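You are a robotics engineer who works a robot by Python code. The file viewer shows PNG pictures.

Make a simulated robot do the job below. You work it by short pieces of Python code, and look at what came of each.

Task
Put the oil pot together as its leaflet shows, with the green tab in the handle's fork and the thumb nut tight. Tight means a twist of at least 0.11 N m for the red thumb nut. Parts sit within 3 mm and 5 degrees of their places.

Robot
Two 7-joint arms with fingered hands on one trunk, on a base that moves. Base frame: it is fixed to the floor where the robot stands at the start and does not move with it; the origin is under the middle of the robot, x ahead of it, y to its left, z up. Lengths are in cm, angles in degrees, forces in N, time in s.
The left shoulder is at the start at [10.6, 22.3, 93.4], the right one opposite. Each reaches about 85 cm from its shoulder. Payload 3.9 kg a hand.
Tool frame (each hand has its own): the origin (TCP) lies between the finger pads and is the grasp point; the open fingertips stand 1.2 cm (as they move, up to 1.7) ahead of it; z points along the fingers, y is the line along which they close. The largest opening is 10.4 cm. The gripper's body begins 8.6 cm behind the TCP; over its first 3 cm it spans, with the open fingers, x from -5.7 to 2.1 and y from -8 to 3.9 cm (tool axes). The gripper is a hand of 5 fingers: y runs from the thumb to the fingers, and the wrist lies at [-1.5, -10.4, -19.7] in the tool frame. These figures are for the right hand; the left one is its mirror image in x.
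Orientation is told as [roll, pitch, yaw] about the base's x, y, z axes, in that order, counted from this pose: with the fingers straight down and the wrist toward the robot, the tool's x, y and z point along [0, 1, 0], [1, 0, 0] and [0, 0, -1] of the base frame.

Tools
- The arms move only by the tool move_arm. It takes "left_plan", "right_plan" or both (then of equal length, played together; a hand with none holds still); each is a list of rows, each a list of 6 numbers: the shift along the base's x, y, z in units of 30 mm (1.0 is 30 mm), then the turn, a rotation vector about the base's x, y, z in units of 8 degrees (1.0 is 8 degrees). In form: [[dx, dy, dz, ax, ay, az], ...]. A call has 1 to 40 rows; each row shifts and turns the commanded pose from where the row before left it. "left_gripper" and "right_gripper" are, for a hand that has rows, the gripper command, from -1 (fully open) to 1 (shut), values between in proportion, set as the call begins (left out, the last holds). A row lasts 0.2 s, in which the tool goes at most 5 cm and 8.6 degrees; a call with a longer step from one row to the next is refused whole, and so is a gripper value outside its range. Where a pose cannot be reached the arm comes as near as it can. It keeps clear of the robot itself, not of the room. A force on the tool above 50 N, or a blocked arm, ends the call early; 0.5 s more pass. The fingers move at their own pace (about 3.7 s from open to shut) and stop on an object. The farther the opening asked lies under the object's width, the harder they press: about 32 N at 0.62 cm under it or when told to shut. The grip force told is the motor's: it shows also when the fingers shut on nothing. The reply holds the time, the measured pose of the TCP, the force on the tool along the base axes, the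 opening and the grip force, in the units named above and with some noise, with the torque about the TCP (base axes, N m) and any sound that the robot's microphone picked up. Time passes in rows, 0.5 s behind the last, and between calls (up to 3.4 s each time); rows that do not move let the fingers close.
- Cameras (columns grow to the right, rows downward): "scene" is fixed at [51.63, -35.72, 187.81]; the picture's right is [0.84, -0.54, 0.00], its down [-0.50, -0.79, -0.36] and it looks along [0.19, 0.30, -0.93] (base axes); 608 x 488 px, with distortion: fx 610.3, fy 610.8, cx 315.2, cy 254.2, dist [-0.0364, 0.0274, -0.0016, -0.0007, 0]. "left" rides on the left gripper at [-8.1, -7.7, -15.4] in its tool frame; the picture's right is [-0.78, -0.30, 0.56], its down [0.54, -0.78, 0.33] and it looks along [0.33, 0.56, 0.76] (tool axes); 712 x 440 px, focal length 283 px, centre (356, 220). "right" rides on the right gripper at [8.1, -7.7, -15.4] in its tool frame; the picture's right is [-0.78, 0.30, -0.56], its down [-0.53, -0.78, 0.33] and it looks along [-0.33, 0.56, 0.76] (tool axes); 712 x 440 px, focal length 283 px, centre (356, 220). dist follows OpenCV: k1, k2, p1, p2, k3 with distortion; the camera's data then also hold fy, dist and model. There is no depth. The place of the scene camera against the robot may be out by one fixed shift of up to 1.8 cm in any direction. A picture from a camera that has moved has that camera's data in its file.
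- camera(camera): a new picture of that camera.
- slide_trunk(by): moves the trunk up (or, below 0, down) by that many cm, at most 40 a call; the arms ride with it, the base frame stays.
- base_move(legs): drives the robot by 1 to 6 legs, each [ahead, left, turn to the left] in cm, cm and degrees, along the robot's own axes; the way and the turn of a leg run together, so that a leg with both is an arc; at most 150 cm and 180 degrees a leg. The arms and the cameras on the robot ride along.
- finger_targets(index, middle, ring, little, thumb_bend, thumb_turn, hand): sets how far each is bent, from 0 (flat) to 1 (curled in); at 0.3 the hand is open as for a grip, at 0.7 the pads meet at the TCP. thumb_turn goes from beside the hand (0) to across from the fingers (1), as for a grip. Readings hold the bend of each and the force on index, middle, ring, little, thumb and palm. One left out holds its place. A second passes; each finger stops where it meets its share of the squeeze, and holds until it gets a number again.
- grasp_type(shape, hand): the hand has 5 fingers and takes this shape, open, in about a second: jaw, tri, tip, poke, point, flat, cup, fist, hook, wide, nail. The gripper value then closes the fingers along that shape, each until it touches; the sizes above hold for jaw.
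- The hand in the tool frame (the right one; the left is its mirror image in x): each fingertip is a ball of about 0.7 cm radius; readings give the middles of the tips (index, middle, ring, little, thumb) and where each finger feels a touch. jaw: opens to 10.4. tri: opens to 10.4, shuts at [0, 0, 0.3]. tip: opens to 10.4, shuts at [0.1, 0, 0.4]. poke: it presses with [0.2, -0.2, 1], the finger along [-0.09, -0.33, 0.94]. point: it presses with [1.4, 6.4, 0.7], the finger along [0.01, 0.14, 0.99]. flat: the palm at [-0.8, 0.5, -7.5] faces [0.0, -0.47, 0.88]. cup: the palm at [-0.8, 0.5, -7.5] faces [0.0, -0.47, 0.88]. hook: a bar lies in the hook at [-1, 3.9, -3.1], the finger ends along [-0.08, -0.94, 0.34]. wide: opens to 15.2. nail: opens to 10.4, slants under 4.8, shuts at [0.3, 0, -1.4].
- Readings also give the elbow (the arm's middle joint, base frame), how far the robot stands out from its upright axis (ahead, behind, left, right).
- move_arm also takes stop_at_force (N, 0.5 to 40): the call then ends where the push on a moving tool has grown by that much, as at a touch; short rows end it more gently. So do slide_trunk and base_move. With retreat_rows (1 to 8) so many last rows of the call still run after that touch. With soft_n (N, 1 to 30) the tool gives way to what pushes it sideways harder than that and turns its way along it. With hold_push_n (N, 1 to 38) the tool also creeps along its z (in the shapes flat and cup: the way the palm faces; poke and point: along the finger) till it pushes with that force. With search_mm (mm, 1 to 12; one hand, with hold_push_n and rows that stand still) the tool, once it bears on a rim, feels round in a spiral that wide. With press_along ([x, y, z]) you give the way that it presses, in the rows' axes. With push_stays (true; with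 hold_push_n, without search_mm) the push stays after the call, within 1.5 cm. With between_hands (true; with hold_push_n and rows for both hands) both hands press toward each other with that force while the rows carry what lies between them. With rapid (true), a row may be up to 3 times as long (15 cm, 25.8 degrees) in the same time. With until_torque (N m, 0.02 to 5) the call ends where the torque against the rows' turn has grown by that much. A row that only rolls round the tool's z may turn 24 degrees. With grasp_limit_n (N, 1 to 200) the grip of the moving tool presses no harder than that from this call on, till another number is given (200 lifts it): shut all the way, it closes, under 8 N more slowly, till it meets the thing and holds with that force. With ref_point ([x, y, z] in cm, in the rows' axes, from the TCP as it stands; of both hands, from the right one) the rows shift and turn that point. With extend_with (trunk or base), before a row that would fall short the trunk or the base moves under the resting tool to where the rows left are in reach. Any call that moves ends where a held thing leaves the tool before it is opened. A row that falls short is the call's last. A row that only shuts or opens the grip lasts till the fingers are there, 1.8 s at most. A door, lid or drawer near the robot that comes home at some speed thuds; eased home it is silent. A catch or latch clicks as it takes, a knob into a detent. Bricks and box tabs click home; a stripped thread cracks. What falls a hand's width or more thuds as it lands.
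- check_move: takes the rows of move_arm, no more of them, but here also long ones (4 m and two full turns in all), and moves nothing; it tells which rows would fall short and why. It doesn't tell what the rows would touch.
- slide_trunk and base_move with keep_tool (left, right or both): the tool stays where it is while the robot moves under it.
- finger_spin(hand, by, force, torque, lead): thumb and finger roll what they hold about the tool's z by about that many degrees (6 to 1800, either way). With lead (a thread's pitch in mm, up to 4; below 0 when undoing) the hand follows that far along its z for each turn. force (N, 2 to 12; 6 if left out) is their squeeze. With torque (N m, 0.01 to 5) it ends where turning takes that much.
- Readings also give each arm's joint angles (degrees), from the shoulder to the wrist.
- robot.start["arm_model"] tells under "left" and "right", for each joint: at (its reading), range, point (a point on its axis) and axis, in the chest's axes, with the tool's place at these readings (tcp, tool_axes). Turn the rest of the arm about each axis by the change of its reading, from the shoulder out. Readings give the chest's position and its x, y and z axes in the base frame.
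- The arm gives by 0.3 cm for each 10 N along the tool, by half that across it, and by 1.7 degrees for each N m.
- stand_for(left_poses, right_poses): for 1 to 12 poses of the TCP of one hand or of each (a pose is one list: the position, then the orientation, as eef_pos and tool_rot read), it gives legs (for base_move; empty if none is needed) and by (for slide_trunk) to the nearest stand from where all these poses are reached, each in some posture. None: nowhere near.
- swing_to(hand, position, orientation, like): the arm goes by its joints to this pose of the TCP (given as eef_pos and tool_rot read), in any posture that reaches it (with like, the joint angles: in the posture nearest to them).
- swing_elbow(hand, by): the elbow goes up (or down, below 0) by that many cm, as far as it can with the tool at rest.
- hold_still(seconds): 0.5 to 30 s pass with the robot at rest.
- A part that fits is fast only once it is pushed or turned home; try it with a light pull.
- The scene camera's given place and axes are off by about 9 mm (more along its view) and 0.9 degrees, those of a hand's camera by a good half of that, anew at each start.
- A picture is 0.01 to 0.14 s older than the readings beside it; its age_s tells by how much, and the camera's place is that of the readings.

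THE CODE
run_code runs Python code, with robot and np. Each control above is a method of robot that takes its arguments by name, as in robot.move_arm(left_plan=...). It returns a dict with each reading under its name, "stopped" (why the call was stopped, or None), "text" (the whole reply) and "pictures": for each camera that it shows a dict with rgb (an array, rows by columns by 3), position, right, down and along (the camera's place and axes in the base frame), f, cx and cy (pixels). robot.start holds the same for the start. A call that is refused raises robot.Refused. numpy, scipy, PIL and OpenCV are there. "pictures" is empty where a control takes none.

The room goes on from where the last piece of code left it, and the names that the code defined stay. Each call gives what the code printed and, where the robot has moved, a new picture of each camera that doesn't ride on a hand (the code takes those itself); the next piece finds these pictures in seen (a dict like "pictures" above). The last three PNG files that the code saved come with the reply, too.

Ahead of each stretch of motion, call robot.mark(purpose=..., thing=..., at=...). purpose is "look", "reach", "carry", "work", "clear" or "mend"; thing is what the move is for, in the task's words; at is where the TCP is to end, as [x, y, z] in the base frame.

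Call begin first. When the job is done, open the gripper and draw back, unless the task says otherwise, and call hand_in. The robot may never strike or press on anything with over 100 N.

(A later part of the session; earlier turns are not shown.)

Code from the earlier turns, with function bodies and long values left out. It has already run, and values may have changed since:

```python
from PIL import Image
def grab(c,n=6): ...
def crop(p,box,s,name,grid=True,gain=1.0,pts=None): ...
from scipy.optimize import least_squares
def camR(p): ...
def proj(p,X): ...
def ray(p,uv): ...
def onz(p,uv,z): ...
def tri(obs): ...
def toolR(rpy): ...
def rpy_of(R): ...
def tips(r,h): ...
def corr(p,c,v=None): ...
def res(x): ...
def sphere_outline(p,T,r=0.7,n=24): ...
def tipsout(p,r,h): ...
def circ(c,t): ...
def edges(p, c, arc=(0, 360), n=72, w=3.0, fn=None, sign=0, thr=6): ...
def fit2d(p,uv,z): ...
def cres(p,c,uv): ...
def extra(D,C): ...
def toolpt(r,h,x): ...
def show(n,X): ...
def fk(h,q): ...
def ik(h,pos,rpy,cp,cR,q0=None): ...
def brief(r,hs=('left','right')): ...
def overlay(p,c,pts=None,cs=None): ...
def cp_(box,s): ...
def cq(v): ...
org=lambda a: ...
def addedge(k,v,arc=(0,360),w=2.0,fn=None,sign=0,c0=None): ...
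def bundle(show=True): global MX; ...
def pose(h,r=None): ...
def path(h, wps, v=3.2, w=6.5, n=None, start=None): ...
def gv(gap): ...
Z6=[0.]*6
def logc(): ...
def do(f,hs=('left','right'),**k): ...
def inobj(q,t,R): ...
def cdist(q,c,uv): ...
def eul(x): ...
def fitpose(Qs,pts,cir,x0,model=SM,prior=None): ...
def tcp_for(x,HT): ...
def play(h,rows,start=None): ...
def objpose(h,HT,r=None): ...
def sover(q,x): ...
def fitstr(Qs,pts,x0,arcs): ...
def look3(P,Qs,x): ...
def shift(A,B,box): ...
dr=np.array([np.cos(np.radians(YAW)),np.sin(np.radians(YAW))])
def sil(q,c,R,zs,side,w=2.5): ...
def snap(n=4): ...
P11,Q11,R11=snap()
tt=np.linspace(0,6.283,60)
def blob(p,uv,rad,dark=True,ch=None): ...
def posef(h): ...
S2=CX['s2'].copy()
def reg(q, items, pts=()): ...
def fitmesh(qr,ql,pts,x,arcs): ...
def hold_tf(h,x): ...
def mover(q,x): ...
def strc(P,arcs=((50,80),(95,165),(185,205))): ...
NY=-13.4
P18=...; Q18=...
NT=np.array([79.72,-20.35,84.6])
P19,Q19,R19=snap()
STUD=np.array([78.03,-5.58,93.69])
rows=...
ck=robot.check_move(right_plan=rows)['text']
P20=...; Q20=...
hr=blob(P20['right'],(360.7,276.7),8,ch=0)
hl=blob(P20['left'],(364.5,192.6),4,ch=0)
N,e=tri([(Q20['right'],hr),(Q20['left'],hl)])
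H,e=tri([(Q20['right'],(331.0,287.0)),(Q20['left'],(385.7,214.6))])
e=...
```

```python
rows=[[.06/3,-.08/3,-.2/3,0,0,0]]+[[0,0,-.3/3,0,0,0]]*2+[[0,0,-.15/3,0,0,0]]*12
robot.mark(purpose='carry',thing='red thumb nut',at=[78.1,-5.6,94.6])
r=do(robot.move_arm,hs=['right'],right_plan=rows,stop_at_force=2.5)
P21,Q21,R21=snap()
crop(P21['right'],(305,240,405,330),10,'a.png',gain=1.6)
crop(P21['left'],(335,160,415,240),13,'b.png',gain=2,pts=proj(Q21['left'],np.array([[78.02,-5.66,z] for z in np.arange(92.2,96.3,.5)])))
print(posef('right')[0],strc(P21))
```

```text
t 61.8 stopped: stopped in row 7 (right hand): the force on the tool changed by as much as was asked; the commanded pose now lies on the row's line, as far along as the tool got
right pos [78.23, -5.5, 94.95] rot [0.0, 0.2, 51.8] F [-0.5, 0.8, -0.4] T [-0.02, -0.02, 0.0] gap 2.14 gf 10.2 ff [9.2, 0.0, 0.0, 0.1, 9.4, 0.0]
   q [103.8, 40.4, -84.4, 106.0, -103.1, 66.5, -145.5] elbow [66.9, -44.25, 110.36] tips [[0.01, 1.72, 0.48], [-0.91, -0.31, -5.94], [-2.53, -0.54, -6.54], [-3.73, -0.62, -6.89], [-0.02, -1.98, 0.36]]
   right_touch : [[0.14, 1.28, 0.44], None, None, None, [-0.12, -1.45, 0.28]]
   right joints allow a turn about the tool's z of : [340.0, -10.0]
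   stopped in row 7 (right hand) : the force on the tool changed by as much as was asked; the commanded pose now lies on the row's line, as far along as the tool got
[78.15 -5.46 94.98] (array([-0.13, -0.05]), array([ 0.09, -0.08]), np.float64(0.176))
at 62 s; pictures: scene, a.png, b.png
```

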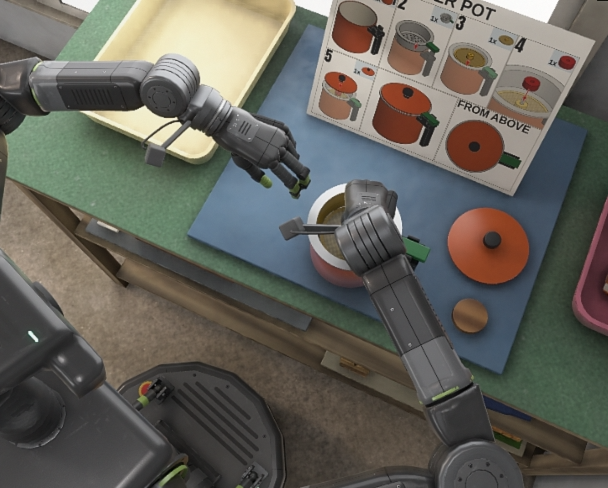

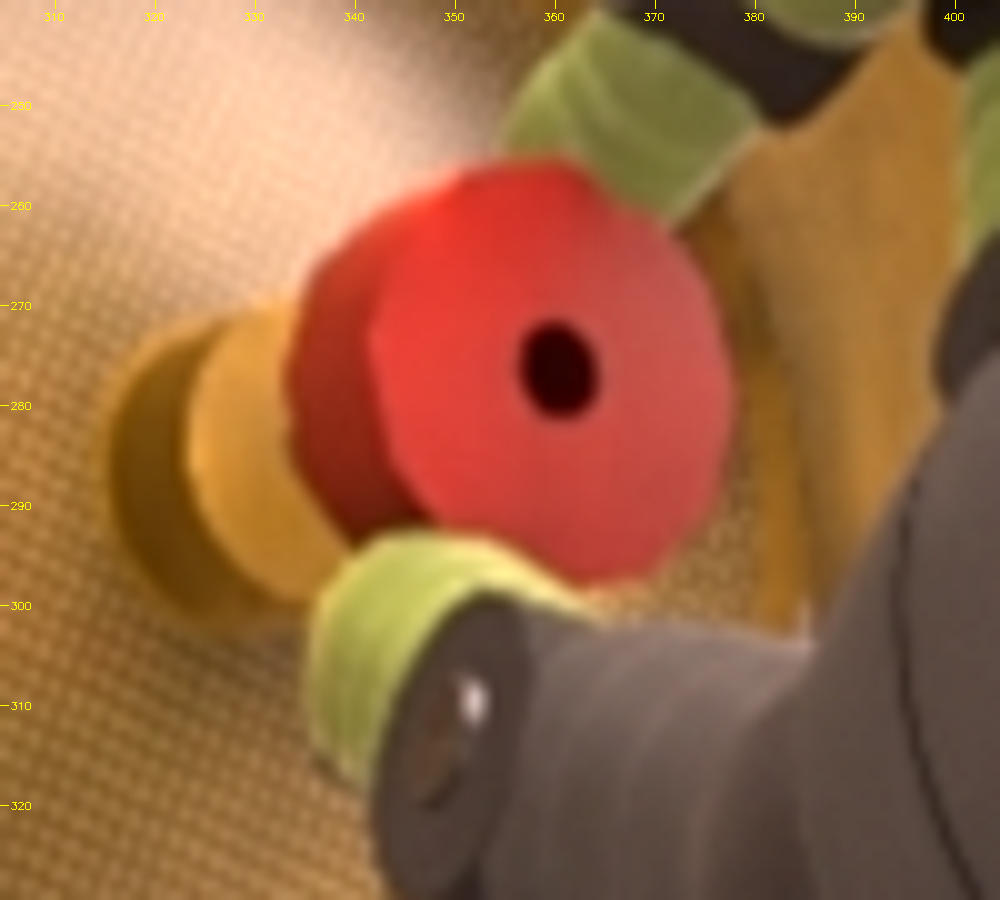

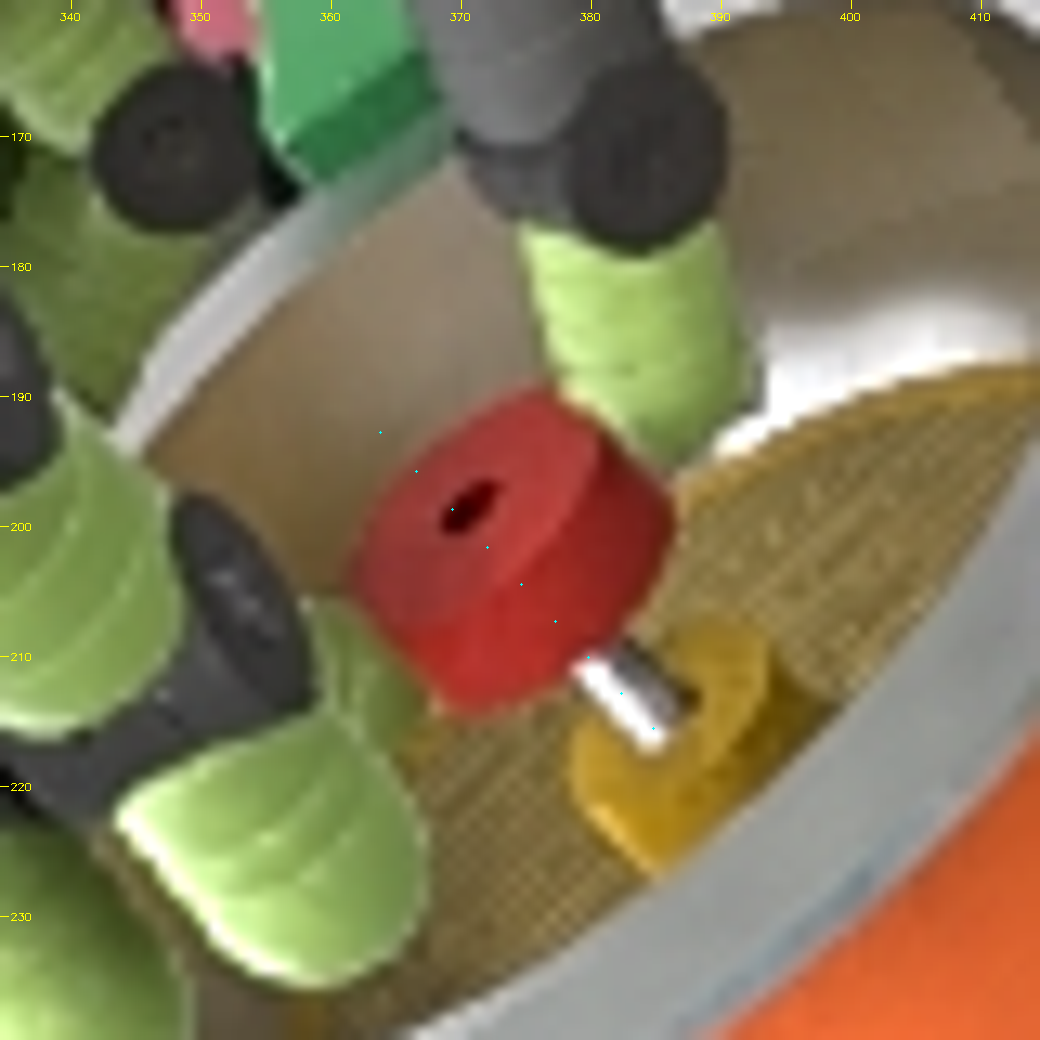

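```python
def nutm(P,Q,gl,gr=(360.7,276.7)):
    hr=blob(P['right'],gr,8,ch=0); hl=blob(P['left'],gl,4,ch=0)
    s,_=shift(P20['left'],P['left'],(430,200,490,310)); hl2=tuple(np.array(hl)-s)
    N,e=tri([(Q['right'],hr),(Q20['left'],hl2)]); print('nut hole',N,e,hr,hl,s)
    # height from the left camera alone, taking the nut on the stud's axis
    d=ray(Q20['left'],hl2)[0]; p=Q20['left']['position']; k=((np.array([78.0,-5.66])-p[:2])@d[:2])/(d[:2]@d[:2]); print('on axis',p+k*d)
    return N
N=nutm(P21,Q21,(370.6,198.4))
e=edges(Q21['right'],[78,-5.6,92.31,1.1],arc=(110,240),w=3.5,fn=lambda a:a[...,0],sign=-1); X=onz(Q21['right'],e,92.31)
h=least_squares(lambda c:np.hypot(*(X[:,:2]-c).T)-1.11,[78,-5.6]).x; print('hub by right',h)
d=N[:2]-Q21['right']['position'][:2]; d/=np.linalg.norm(d); print('lateral',(h-N[:2])@[-d[1],d[0]])
N0=nutm(P20,Q20,(364.5,192.6))
```

```text
nut hole [77.86 -5.51 95.27] [array([-1. ,  0.8]), array([-0.7,  0. ])] (np.float64(360.40823558497925), np.float64(276.6043457956762)) (np.float64(370.3576642335766), np.float64(198.6922141119221)) [ 0.12 -0.29]
on axis [77.97 -5.69 95.11]
hub by right [77.98 -5.51]
lateral -0.011181350625703593
nut hole [77.93 -5.56 96.26] [array([-0.4,  0.3]), array([-0.3,  0. ])] (np.float64(360.44176372712144), np.float64(276.8485302273988)) (np.float64(364.1243628950051), np.float64(192.89432551817873)) [0. 0.]
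on axis [78.   -5.66 96.18]
at 62 s; pictures: none, as the robot has not moved
```

```python
robot.mark(purpose='work',thing='red thumb nut',at=[78.1,-5.5,94.7])
r=do(robot.move_arm,hs=['right'],right_plan=[Z6]*4,hold_push_n=3.5)
P22,Q22,R22=snap()
crop(P22['right'],(305,240,405,330),8,'a.png',gain=1.6)
crop(P22['left'],(335,160,415,240),11,'b.png',gain=2)
print(posef('right')[0],strc(P22)); nutm(P22,Q22,(371.3,199.6))
```

```text
t 62.9 stopped: None
right pos [78.14, -5.62, 94.56] rot [0.0, 0.2, 51.8] F [-0.2, -0.1, 0.5] T [-0.01, 0.03, 0.01] gap 2.13 gf 10.0 ff [9.2, 0.0, 0.0, 0.0, 9.5, 0.0]
   q [103.3, 40.5, -84.7, 106.2, -103.6, 66.1, -145.3] elbow [67.25, -44.24, 110.26] tips [[0.01, 1.72, 0.48], [-0.91, -0.31, -5.94], [-2.53, -0.54, -6.54], [-3.73, -0.62, -6.89], [-0.02, -1.98, 0.36]]
   left_mean force : [-0.01, 0.11, -0.06]
   right_mean force : [0.18, 0.06, -0.19]
   right_touch : [[0.21, 1.3, 0.36], None, None, None, [-0.08, -1.5, 0.26]]
   right joints allow a turn about the tool's z of : [340.0, -10.0]
[78.12 -5.65 94.53] (array([-0.13, -0.05]), array([ 0.09, -0.09]), np.float64(0.165))
nut hole [78.04 -5.75 94.63] [array([-0.8,  0.6]), array([-0.6,  0. ])] (np.float64(360.68595396859536), np.float64(276.67670466767044)) (np.float64(373.1135531135531), np.float64(201.479242979243)) [-0.03 -0.01]
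on axis [77.94 -5.73 94.63]
at 63 s; pictures: scene, a.png, b.png
```

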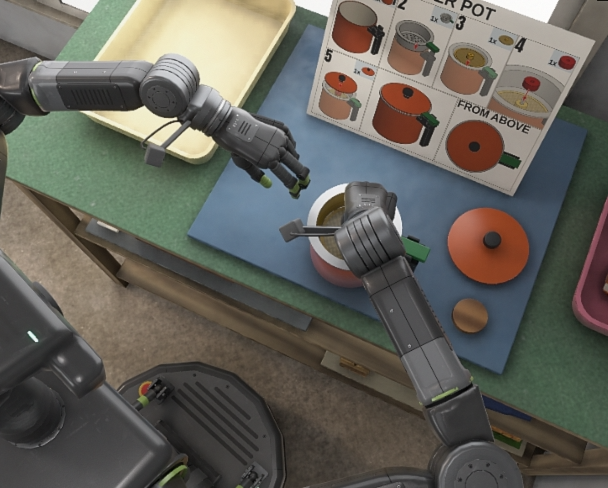

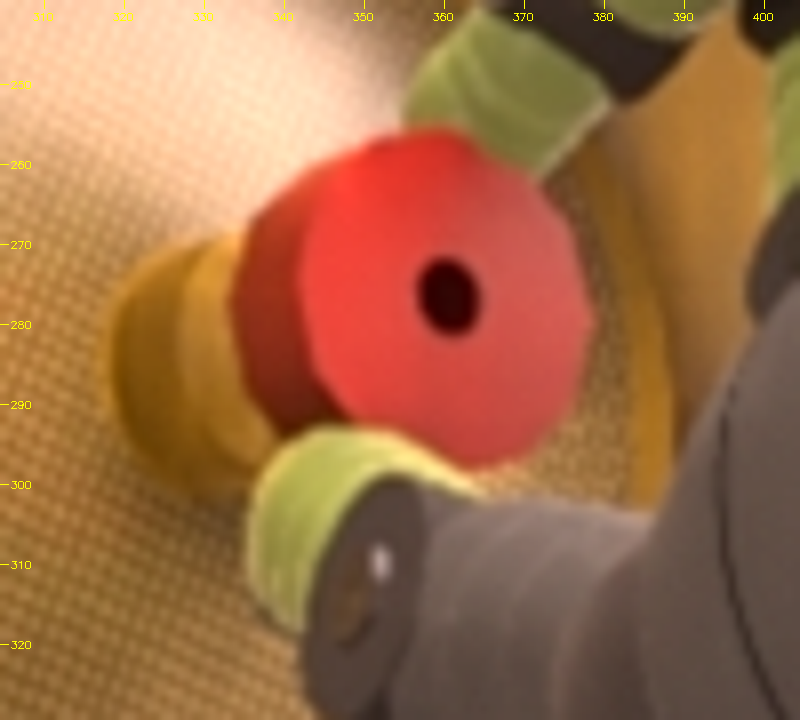

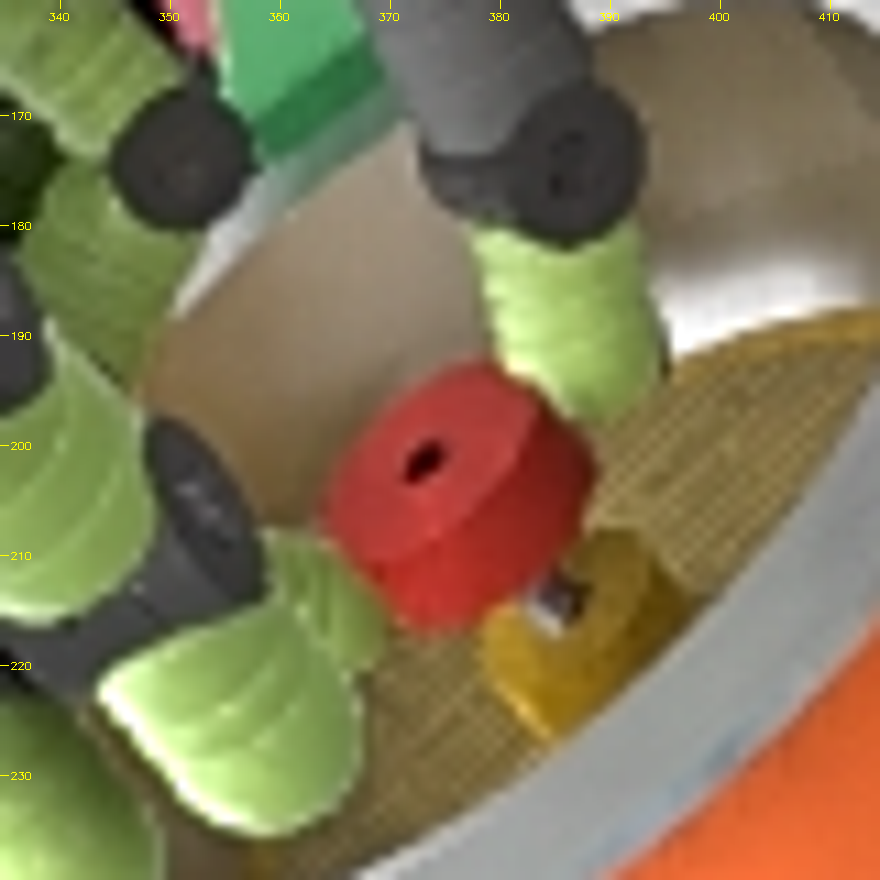

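```python
robot.mark(purpose='work',thing='red thumb nut',at=[78.1,-5.6,94.0])
r=do(robot.move_arm,hs=['right'],right_plan=[Z6]*7,hold_push_n=3.5)
P23,Q23,R23=snap()
crop(P23['right'],(305,240,405,330),8,'a.png',gain=1.6)
crop(P23['left'],(335,160,415,240),11,'b.png',gain=2)
z=posef('right')[0][2]; g=proj(Q20['left'],np.array([77.96,-5.7,z+.1]))[0]
print(posef('right')[0],strc(P23)); nutm(P23,Q23,g)
```

```text
t 64.5 stopped: None
right pos [78.11, -5.66, 94.01] rot [0.0, -0.1, 51.7] F [0.9, -1.4, 3.6] T [-0.01, -0.01, 0.0] gap 2.13 gf 10.5 ff [9.3, 0.1, 0.1, 0.1, 9.2, 0.1]
   q [102.7, 40.7, -84.9, 106.5, -104.5, 65.6, -145.0] elbow [67.37, -44.46, 109.87] tips [[0.01, 1.72, 0.48], [-0.91, -0.31, -5.94], [-2.53, -0.54, -6.54], [-3.73, -0.62, -6.89], [-0.02, -1.98, 0.36]]
   left_mean force : [-0.02, -0.04, 0.08]
   right_mean force : [0.39, -0.06, 1.34]
   right_touch : [[0.26, 1.32, 0.39], None, None, None, [-0.06, -1.53, 0.26]]
   right joints allow a turn about the tool's z of : [340.0, -10.0]
[78.14 -5.66 94.  ] (array([-0.17, -0.08]), array([ 0.04, -0.11]), np.float64(0.077))
nut hole [78.08 -5.77 94.14] [array([-1.3,  0.9]), array([-0.9,  0. ])] (np.float64(361.42429152182876), np.float64(276.80872562304836)) (np.float64(375.7647702407003), np.float64(204.20350109409193)) [-0.09  0.02]
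on axis [77.93 -5.74 94.14]
at 64 s; pictures: scene, a.png, b.png
```

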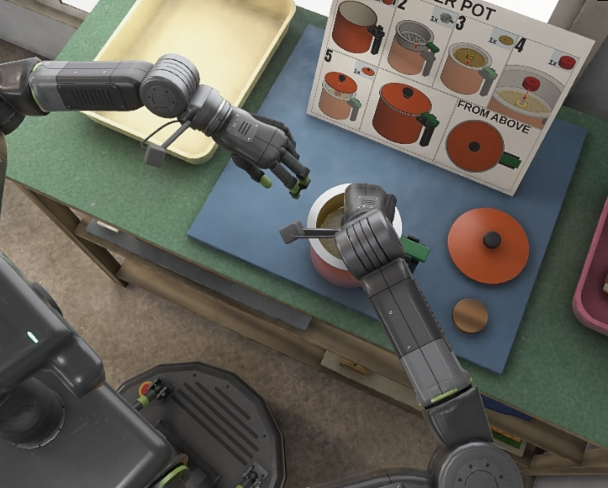

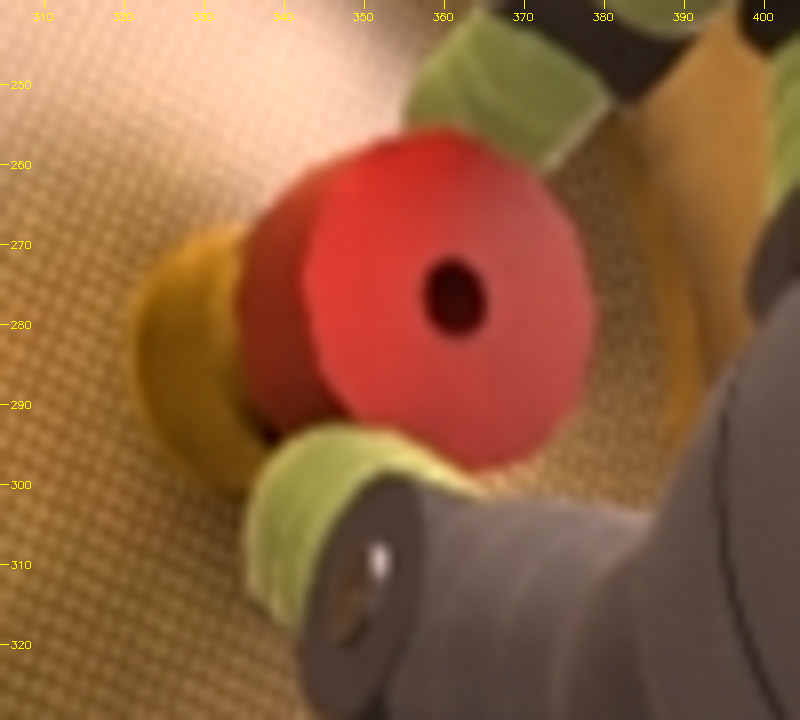

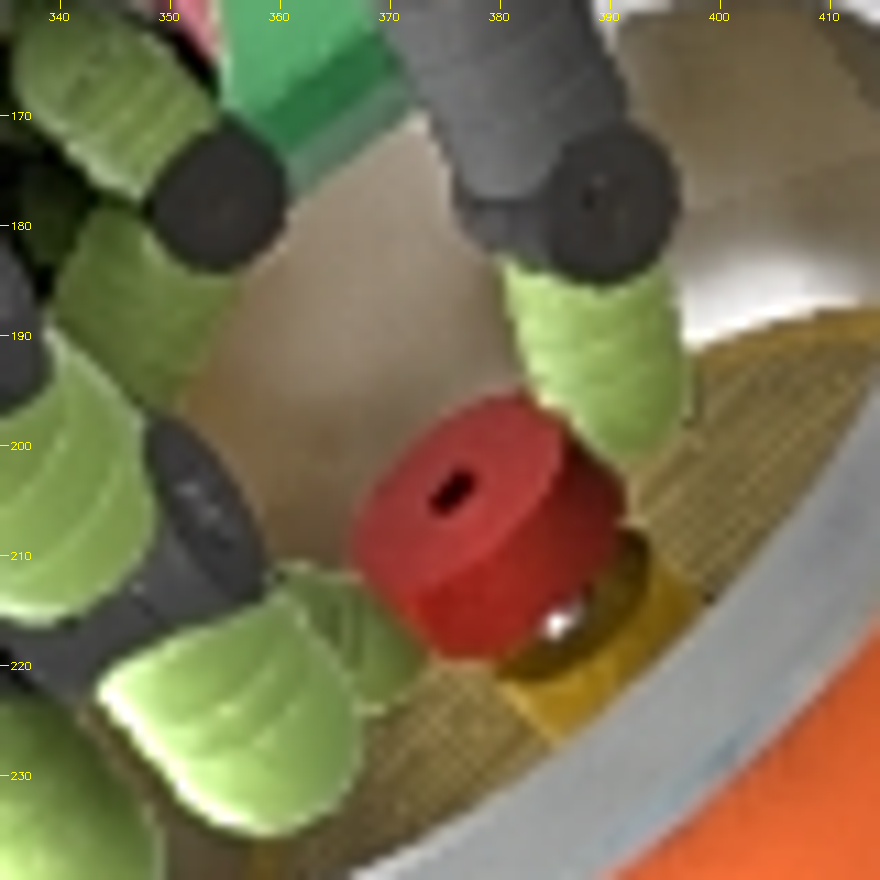

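```python
SC=np.array([77.98,-5.62]); Rl=toolR([0,-30,-58]); tipc=np.array([-0.02,2.95,0.38])
LT=np.array([*(SC-6.8*dr),95.0+0.65])-Rl@tipc; print(LT)
rows=path('left',[(LT+[0,0,1.0],[0,-30,-58])],v=1.5,w=3,start=posef('left')); print(robot.check_move(left_plan=rows)['text'])
robot.mark(purpose='reach',thing='oil pot (steady it by the strainer rim)',at=LT.round(1).tolist())
r=do(robot.move_arm,hs=['left'],left_plan=rows)
robot.mark(purpose='work',thing='oil pot (steady it by the strainer rim)',at=LT.round(1).tolist())
r=do(robot.move_arm,left_plan=[Z6]*9,hold_push_n=7,press_along=[0,0,-1])
P24,Q24,R24=snap(); print(strc(P24,((50,80),(145,165),(185,205))))
crop(P24['right'],(180,60,480,400),3,'a.png',gain=1.3)
crop(P24['left'],(280,110,480,330),5,'b.png',gain=2)
```

```text
[72.94  2.49 94.5 ]
every row is in reach
left fingertips at the last pose, as now bent (base frame): [[73.6, -0.3, 96.6], [75.1, 0.7, 96.6], [73.2, 6.7, 99.9], [73.9, 7.6, 100.5], [71.6, 4.6, 93.7]]
t 66.5 stopped: None
left pos [72.95, 2.54, 95.64] rot [0.2, -29.9, -57.8] F [1.2, 0.2, -0.6] T [-0.01, 0.05, -0.01] gap 4.45 gf 0.0 ff [0.1, 0.0, 0.0, 0.1, 0.0, 0.0]
   q [88.2, 45.2, -77.4, 104.8, 112.1, -34.2, -29.8] elbow [39.9, 37.52, 104.34] tips [[-0.88, 2.92, 0.31], [0.84, 2.98, 0.45], [2.48, -0.71, -5.42], [3.61, -0.84, -6.23], [-0.03, -3.01, 0.34]]
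   right_touch : [[0.18, 1.34, 0.39], None, None, None, [-0.04, -1.42, 0.29]]
   left joints allow a turn about the tool's z of : [160.0, -10.0]
t 68.4 stopped: None
left pos [72.95, 2.49, 94.57] rot [0.5, -30.5, -57.9] F [-0.8, 1.9, 7.9] T [-0.18, -0.17, 0.02] gap 4.45 gf 0.1 ff [0.0, 8.0, 0.0, 0.0, 0.0, 0.0]
   q [86.2, 45.3, -77.0, 104.7, 111.9, -33.1, -31.4] elbow [39.71, 37.49, 103.37] tips [[-0.88, 2.92, 0.31], [0.89, 3.03, 0.37], [2.48, -0.71, -5.42], [3.61, -0.84, -6.23], [-0.03, -3.01, 0.34]]
right pos [78.11, -5.67, 94.0] rot [0.0, -0.1, 51.7] F [2.1, -1.4, 4.0] T [0.0, -0.01, -0.03] gap 2.13 gf 10.1 ff [9.5, 0.0, 0.1, 0.1, 8.6, 0.0]
   q [102.6, 40.7, -84.9, 106.4, -104.6, 65.5, -145.1] elbow [67.37, -44.46, 109.87] tips [[0.01, 1.72, 0.48], [-0.91, -0.31, -5.94], [-2.53, -0.54, -6.54], [-3.73, -0.62, -6.89], [-0.02, -1.98, 0.36]]
   left_mean force : [-0.66, 0.33, 3.59]
   left_touch : [None, [0.74, 3.02, 1.21], None, None, None]
   right_mean force : [1.01, -0.31, 3.76]
   right_touch : [[0.2, 1.3, 0.43], None, None, None, [-0.04, -1.57, 0.33]]
   left joints allow a turn about the tool's z of : [160.0, -10.0]
(array([-0.17, -0.09]), array([ 0.04, -0.12]), np.float64(0.071))
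at 68 s; pictures: scene, a.png, b.png
```

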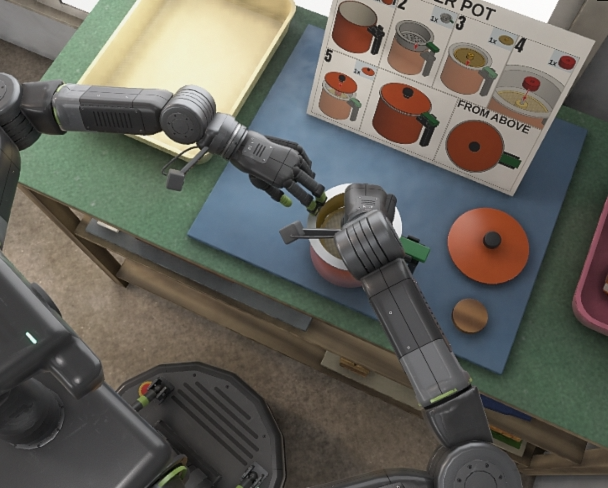

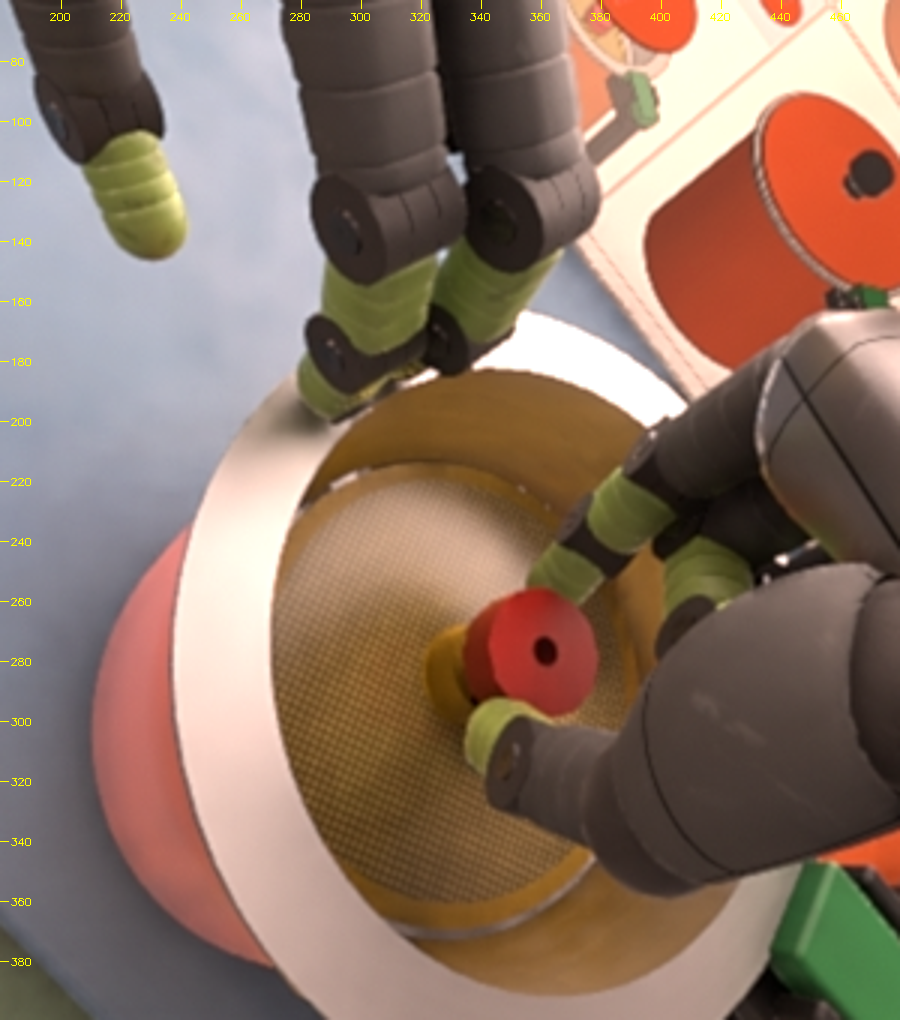

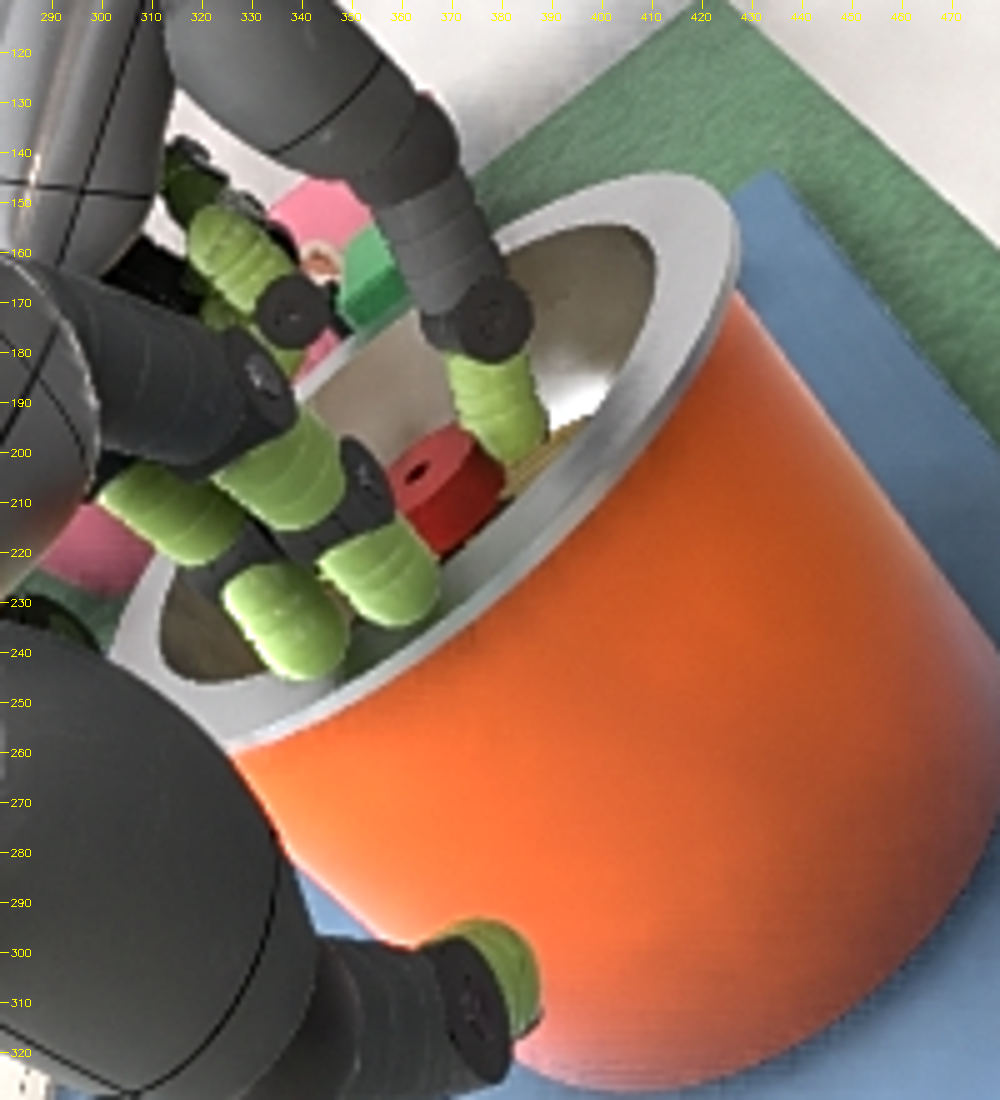

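```python
def nutz(P,g):
    hl=blob(P['left'],g,3.5,ch=0); s,_=shift(P24['left'],P['left'],(395,140,432,190)); q=Q24['left']
    d=ray(q,tuple(np.array(hl)-s))[0]; p=q['position']; k=((SC-p[:2])@d[:2])/(d[:2]@d[:2]); return p+k*d,hl,s
print(nutz(P24,(363,203.7)))
robot.mark(purpose='work',thing='red thumb nut',at=[78.1,-5.7,93.3])
r=do(robot.finger_spin,hand='right',by=360,torque=0.15,lead=2.0)
P25,Q25,R25=snap(); print(strc(P25,((50,80),(145,165),(185,205))))
print(nutz(P25,(364,205)))
crop(P25['right'],(305,230,415,340),8,'a.png',gain=1.6)
crop(P25['left'],(335,165,405,235),12,'b.png',gain=2)
```

```text
(array([78.02, -5.57, 94.06]), (np.float64(362.811088810838), np.float64(204.15153035624687)), array([0., 0.]))
t 87.0 stopped: None
left pos [72.96, 2.46, 94.58] rot [0.5, -30.7, -58.1] F [-0.1, -0.1, 8.3] T [-0.18, -0.15, -0.01] gap 4.46 gf 0.1 ff [0.0, 8.1, 0.0, 0.0, 0.0, 0.0]
   q [86.2, 45.3, -77.0, 104.8, 111.9, -33.0, -31.4] elbow [39.71, 37.49, 103.37] tips [[-0.88, 2.92, 0.31], [0.94, 2.91, 0.37], [2.48, -0.71, -5.42], [3.61, -0.84, -6.23], [-0.03, -3.01, 0.34]]
right pos [78.0, -5.57, 93.59] rot [0.0, 0.1, 51.7] F [0.2, 1.2, -0.5] T [0.0, -0.04, -0.01] gap 2.85 gf 0.1 ff [0.1, 0.0, 0.0, 0.0, 0.1, 0.0]
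   q [102.3, 40.6, -85.1, 106.5, -104.8, 65.3, -145.0] elbow [66.96, -44.43, 109.83] tips [[0.64, 2.11, 0.53], [-0.93, -0.26, -5.14], [-2.52, -0.61, -5.91], [-3.63, -0.7, -6.48], [-0.52, -2.33, 0.33]]
   left_touch : [None, [0.65, 2.8, 1.24], None, None, None]
   fingers rolled : 360.0
   strokes : 9
(array([-0.2 , -0.08]), array([ 0.01, -0.11]), np.float64(0.132))
(array([78.01, -5.59, 93.93]), (np.float64(364.21980886185924), np.float64(205.5722560092673)), array([0.43, 0.67]))
at 87 s; pictures: scene, a.png, b.png
```

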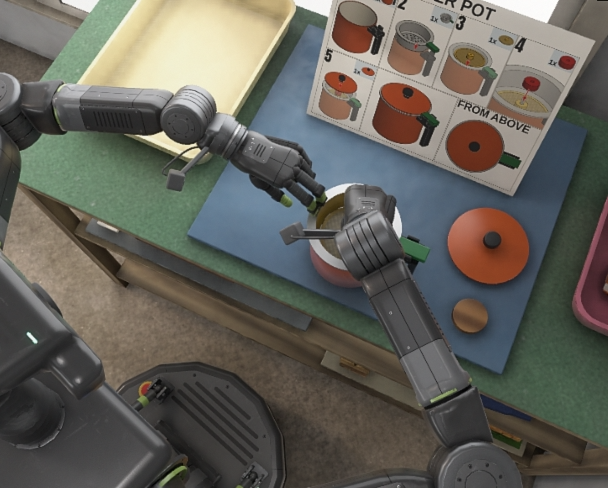

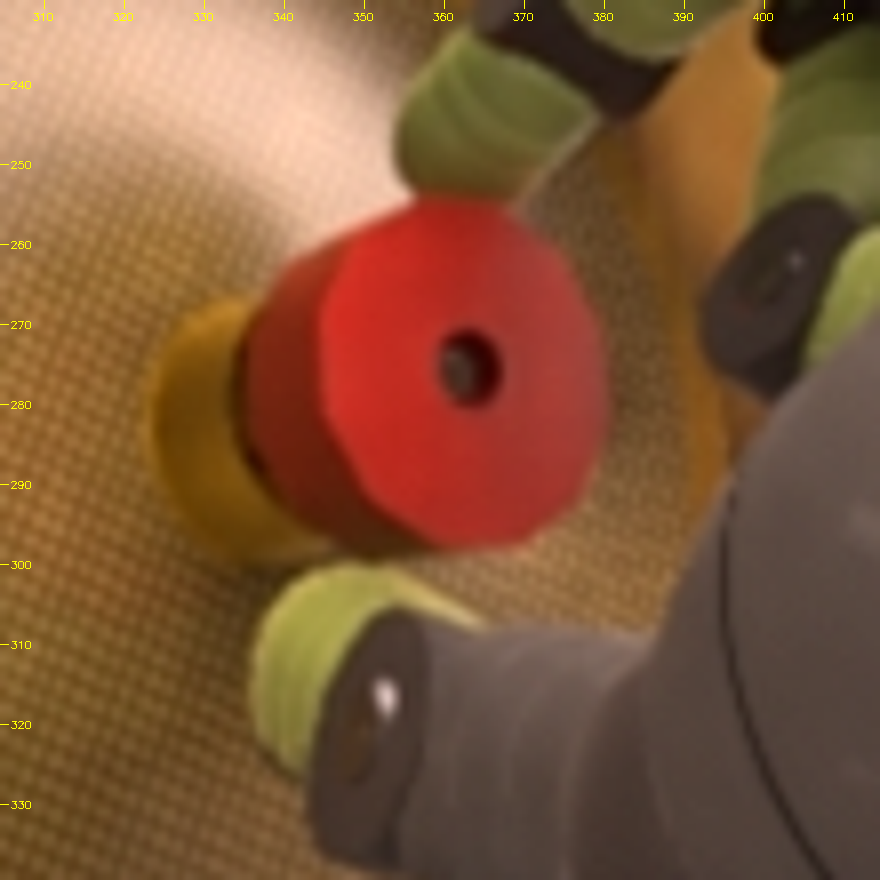

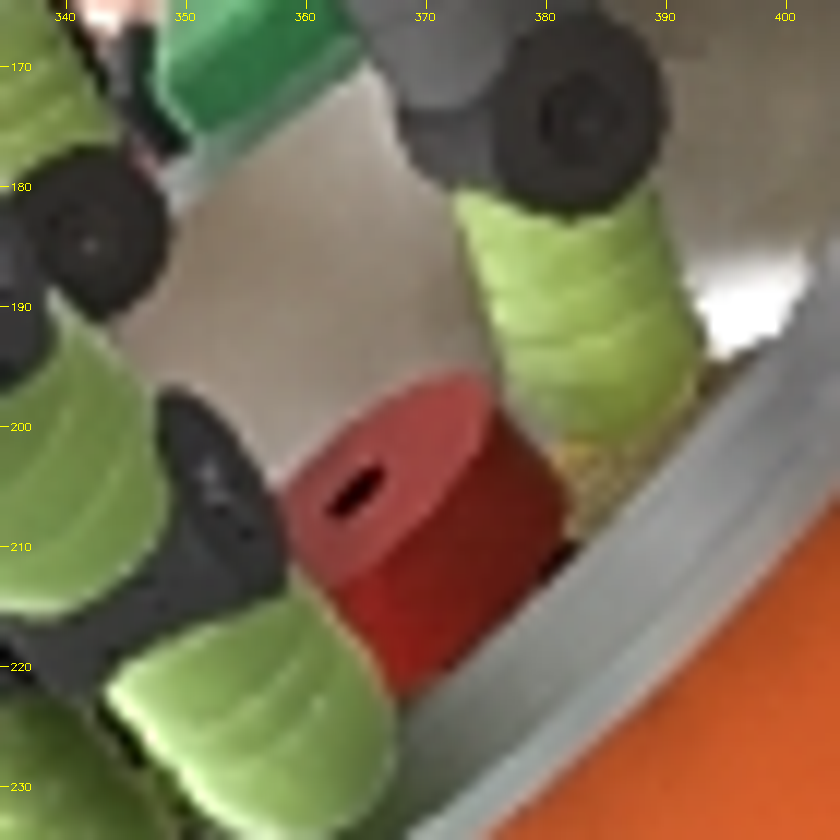

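```python
robot.mark(purpose='work',thing='red thumb nut',at=[78.1,-5.7,93.2])
r=do(robot.finger_spin,hand='right',by=1800,torque=0.15,lead=1.2)
P26,Q26,R26=snap(); print(strc(P26,((50,80),(145,165),(185,205))))
print(nutz(P26,(366.5,208.5)))
crop(P26['right'],(305,230,415,340),8,'a.png',gain=1.6)
crop(P26['left'],(335,165,405,235),12,'b.png',gain=2)
```

```text
t 141.5 stopped: the twist at the wrist rose to the torque asked for
left pos [73.0, 2.46, 94.61] rot [0.4, -30.7, -57.9] F [0.3, 0.7, 7.9] T [-0.17, -0.19, -0.01] gap 4.48 gf 0.1 ff [0.1, 7.7, 0.1, 0.0, 0.0, 0.1]
   q [86.2, 45.3, -77.1, 104.8, 111.8, -33.0, -31.3] elbow [39.71, 37.49, 103.37] tips [[-0.88, 2.92, 0.31], [0.84, 2.93, 0.4], [2.48, -0.71, -5.42], [3.61, -0.84, -6.23], [-0.03, -3.01, 0.34]]
right pos [77.9, -5.75, 93.24] rot [-0.2, -0.1, 9.3] F [0.1, -0.4, 0.0] T [0.02, 0.01, 0.0] gap 2.96 gf 0.1 ff [0.1, 0.0, 0.0, 0.1, 0.1, 0.0]
   q [104.7, 31.2, -88.1, 108.9, -119.6, 90.1, -95.3] elbow [68.46, -39.33, 111.25] tips [[0.18, 2.08, 0.38], [-0.74, -0.37, -5.34], [-2.47, -0.55, -5.95], [-3.69, -0.67, -6.69], [-0.11, -2.29, 0.26]]
   left_mean force : [0.26, 0.47, 7.57]
   left_touch : [None, [0.64, 2.84, 1.18], None, None, None]
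   right_mean force : [-0.01, 0.01, -0.09]
   fingers rolled : 827.0
   strokes : 20
(array([-0.17, -0.15]), array([ 0.04, -0.18]), np.float64(0.229))
(array([78.11, -5.47, 93.9 ]), (np.float64(365.07099799062297), np.float64(205.56195579370396)), array([ 2.23, -0.64]))
at 142 s; pictures: scene, a.png, b.png
```

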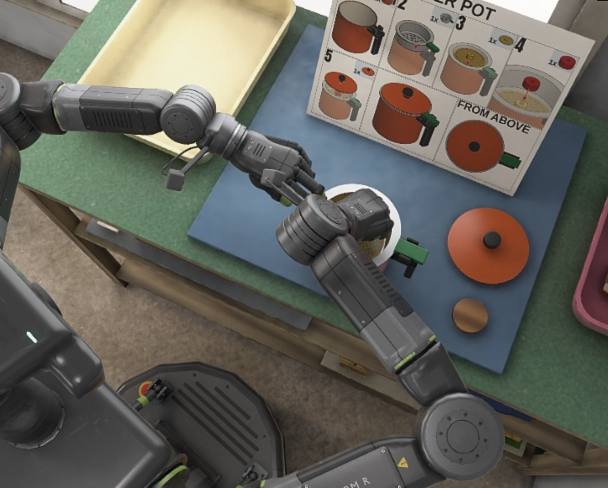

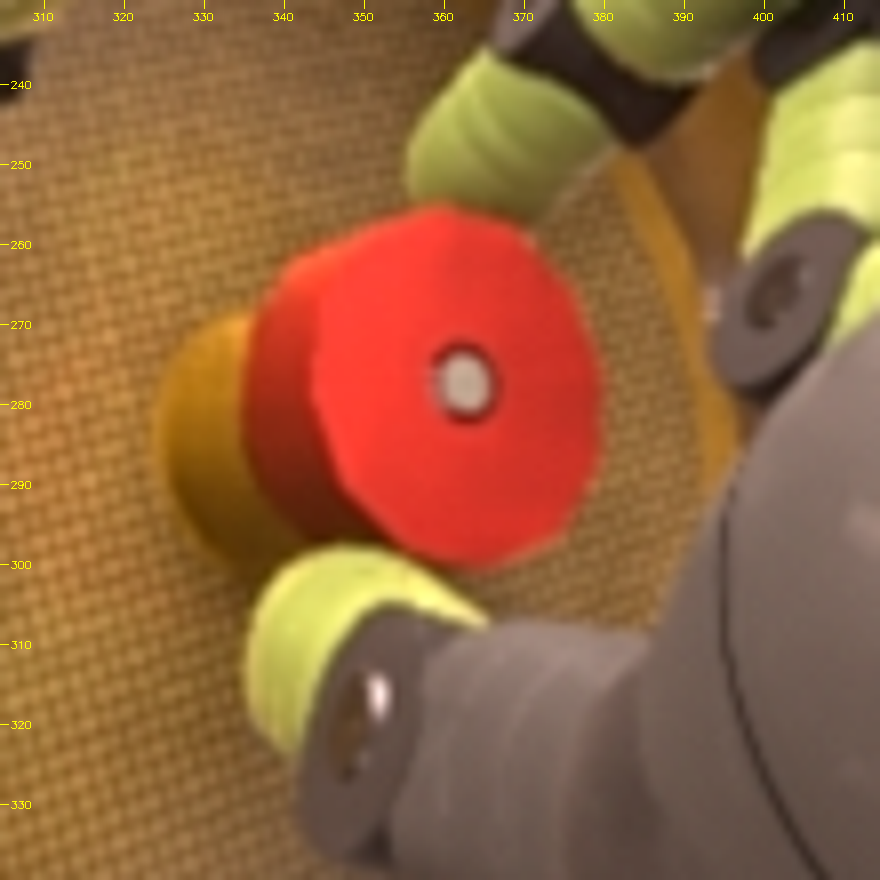

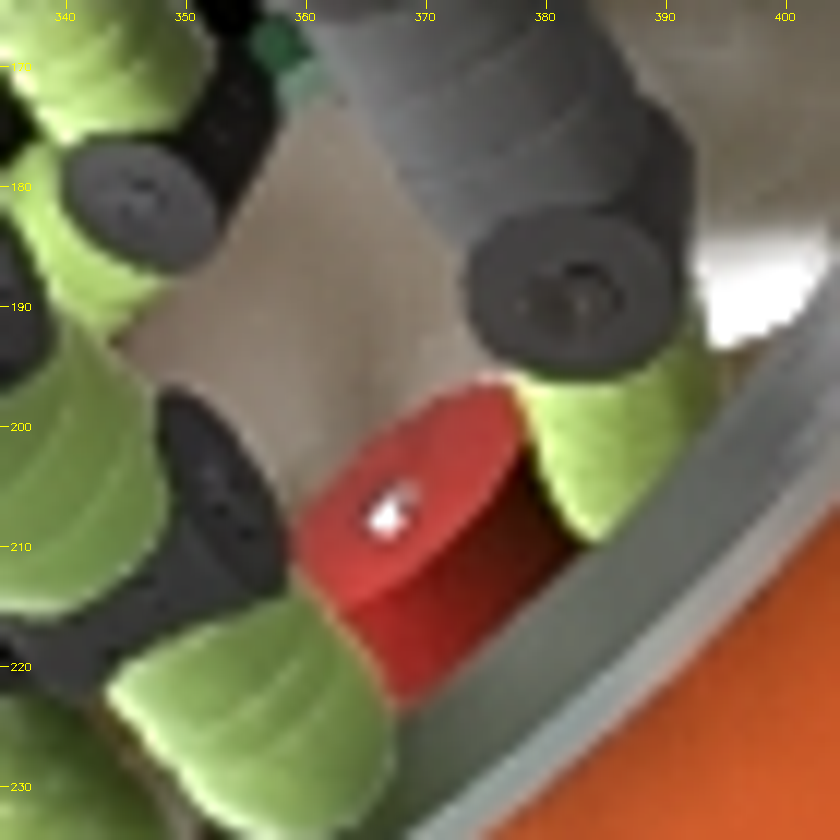

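```python
print(R26['text'][-900:])
crop(P26['right'],(0,0,712,440),2,'a.png',gain=1.2)
crop(P26['left'],(0,0,712,440),2,'b.png',gain=1.8)
A=Image.fromarray(P25['scene']['rgb']).crop((250,150,450,300)).resize((800,600),Image.BICUBIC);B=Image.fromarray(P26['scene']['rgb']).crop((250,150,450,300)).resize((800,600),Image.BICUBIC)
Image.fromarray(np.hstack([np.array(A),np.array(B)])).save('c.png')
print(shift(P19['scene'],P26['scene'],(419,243,435,258)),shift(P11['scene'],P26['scene'],(402,266,418,280)))
```

```text
3.24]
right_tool_rot: [-0.2, -0.1, 9.3]
right_contact_force: [0.1, -0.4, 0.0]
right_mean force: [-0.01, 0.01, -0.09]
right_torque: [0.02, 0.01, 0.0]
right_finger_gap: 2.96
right_gripper_force: 0.1
right_shape: tip
right_bend: [0.59, 0.97, 0.98, 1.0, 0.58, 1.0]
right_finger forces: [0.1, 0.0, 0.0, 0.1, 0.1, 0.0]
right_fingertips: [[0.18, 2.08, 0.38], [-0.74, -0.37, -5.34], [-2.47, -0.55, -5.95], [-3.69, -0.67, -6.69], [-0.11, -2.29, 0.26]]
right_joint angles: [104.7, 31.2, -88.1, 108.9, -119.6, 90.1, -95.3]
right_elbow: [68.46, -39.33, 111.25]
trunk travel left (down, up): [-19.7, 19.4]
robot x, y, heading: [25.17, -13.17, 17.0]
stands out: [57.4, 41.6, 51.4, 43.6]
chest position: [26.16, -12.73, 108.13]
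chest axes: [[0.9471, 0.2906, -0.1363], [-0.2934, 0.956, -0.0004], [0.1301, 0.0404, 0.9907]]
fingers rolled: 827.0
strokes: 20
stopped: the twist at the wrist rose to the torque asked for
Traceback (most recent call last):
  File "code62", line 7, in <module>
    print(shift(P19['scene'],P26['scene'],(419,243,435,258)),shift(P11['scene'],P26['scene'],(402,266,418,280)))
          ~~~~~^^^^^^^^^^^^^^^^^^^^^^^^^^^^^^^^^^^^^^^^^^^^^
  File "code30", line 11, in shift
    W=np.array([[1,0,x0],[0,1,y0]],np.float32); cc,W=cv2.findTransformECC(g(A)[y0:y1,x0:x1],g(B),W,cv2.MOTION_TRANSLATION,(3,100,1e-5),None,1); return (W[:,2]-[x0,y0]).round(2),round(cc,3)
                                                     ~~~~~~~~~~~~~~~~~~~~^^^^^^^^^^^^^^^^^^^^^^^^^^^^^^^^^^^^^^^^^^^^^^^^^^^^^^^^^^^^^^^^^^^^^
cv2.error: OpenCV(4.12.0) /io/opencv/modules/video/src/ecc.cpp:589: error: (-7:Iterations do not converge) The algorithm stopped before its convergence. The correlation is going to be minimized. Images may be uncorrelated or non-overlapped in function 'findTransformECC'
at 142 s; pictures: a.png, b.png, c.png
```

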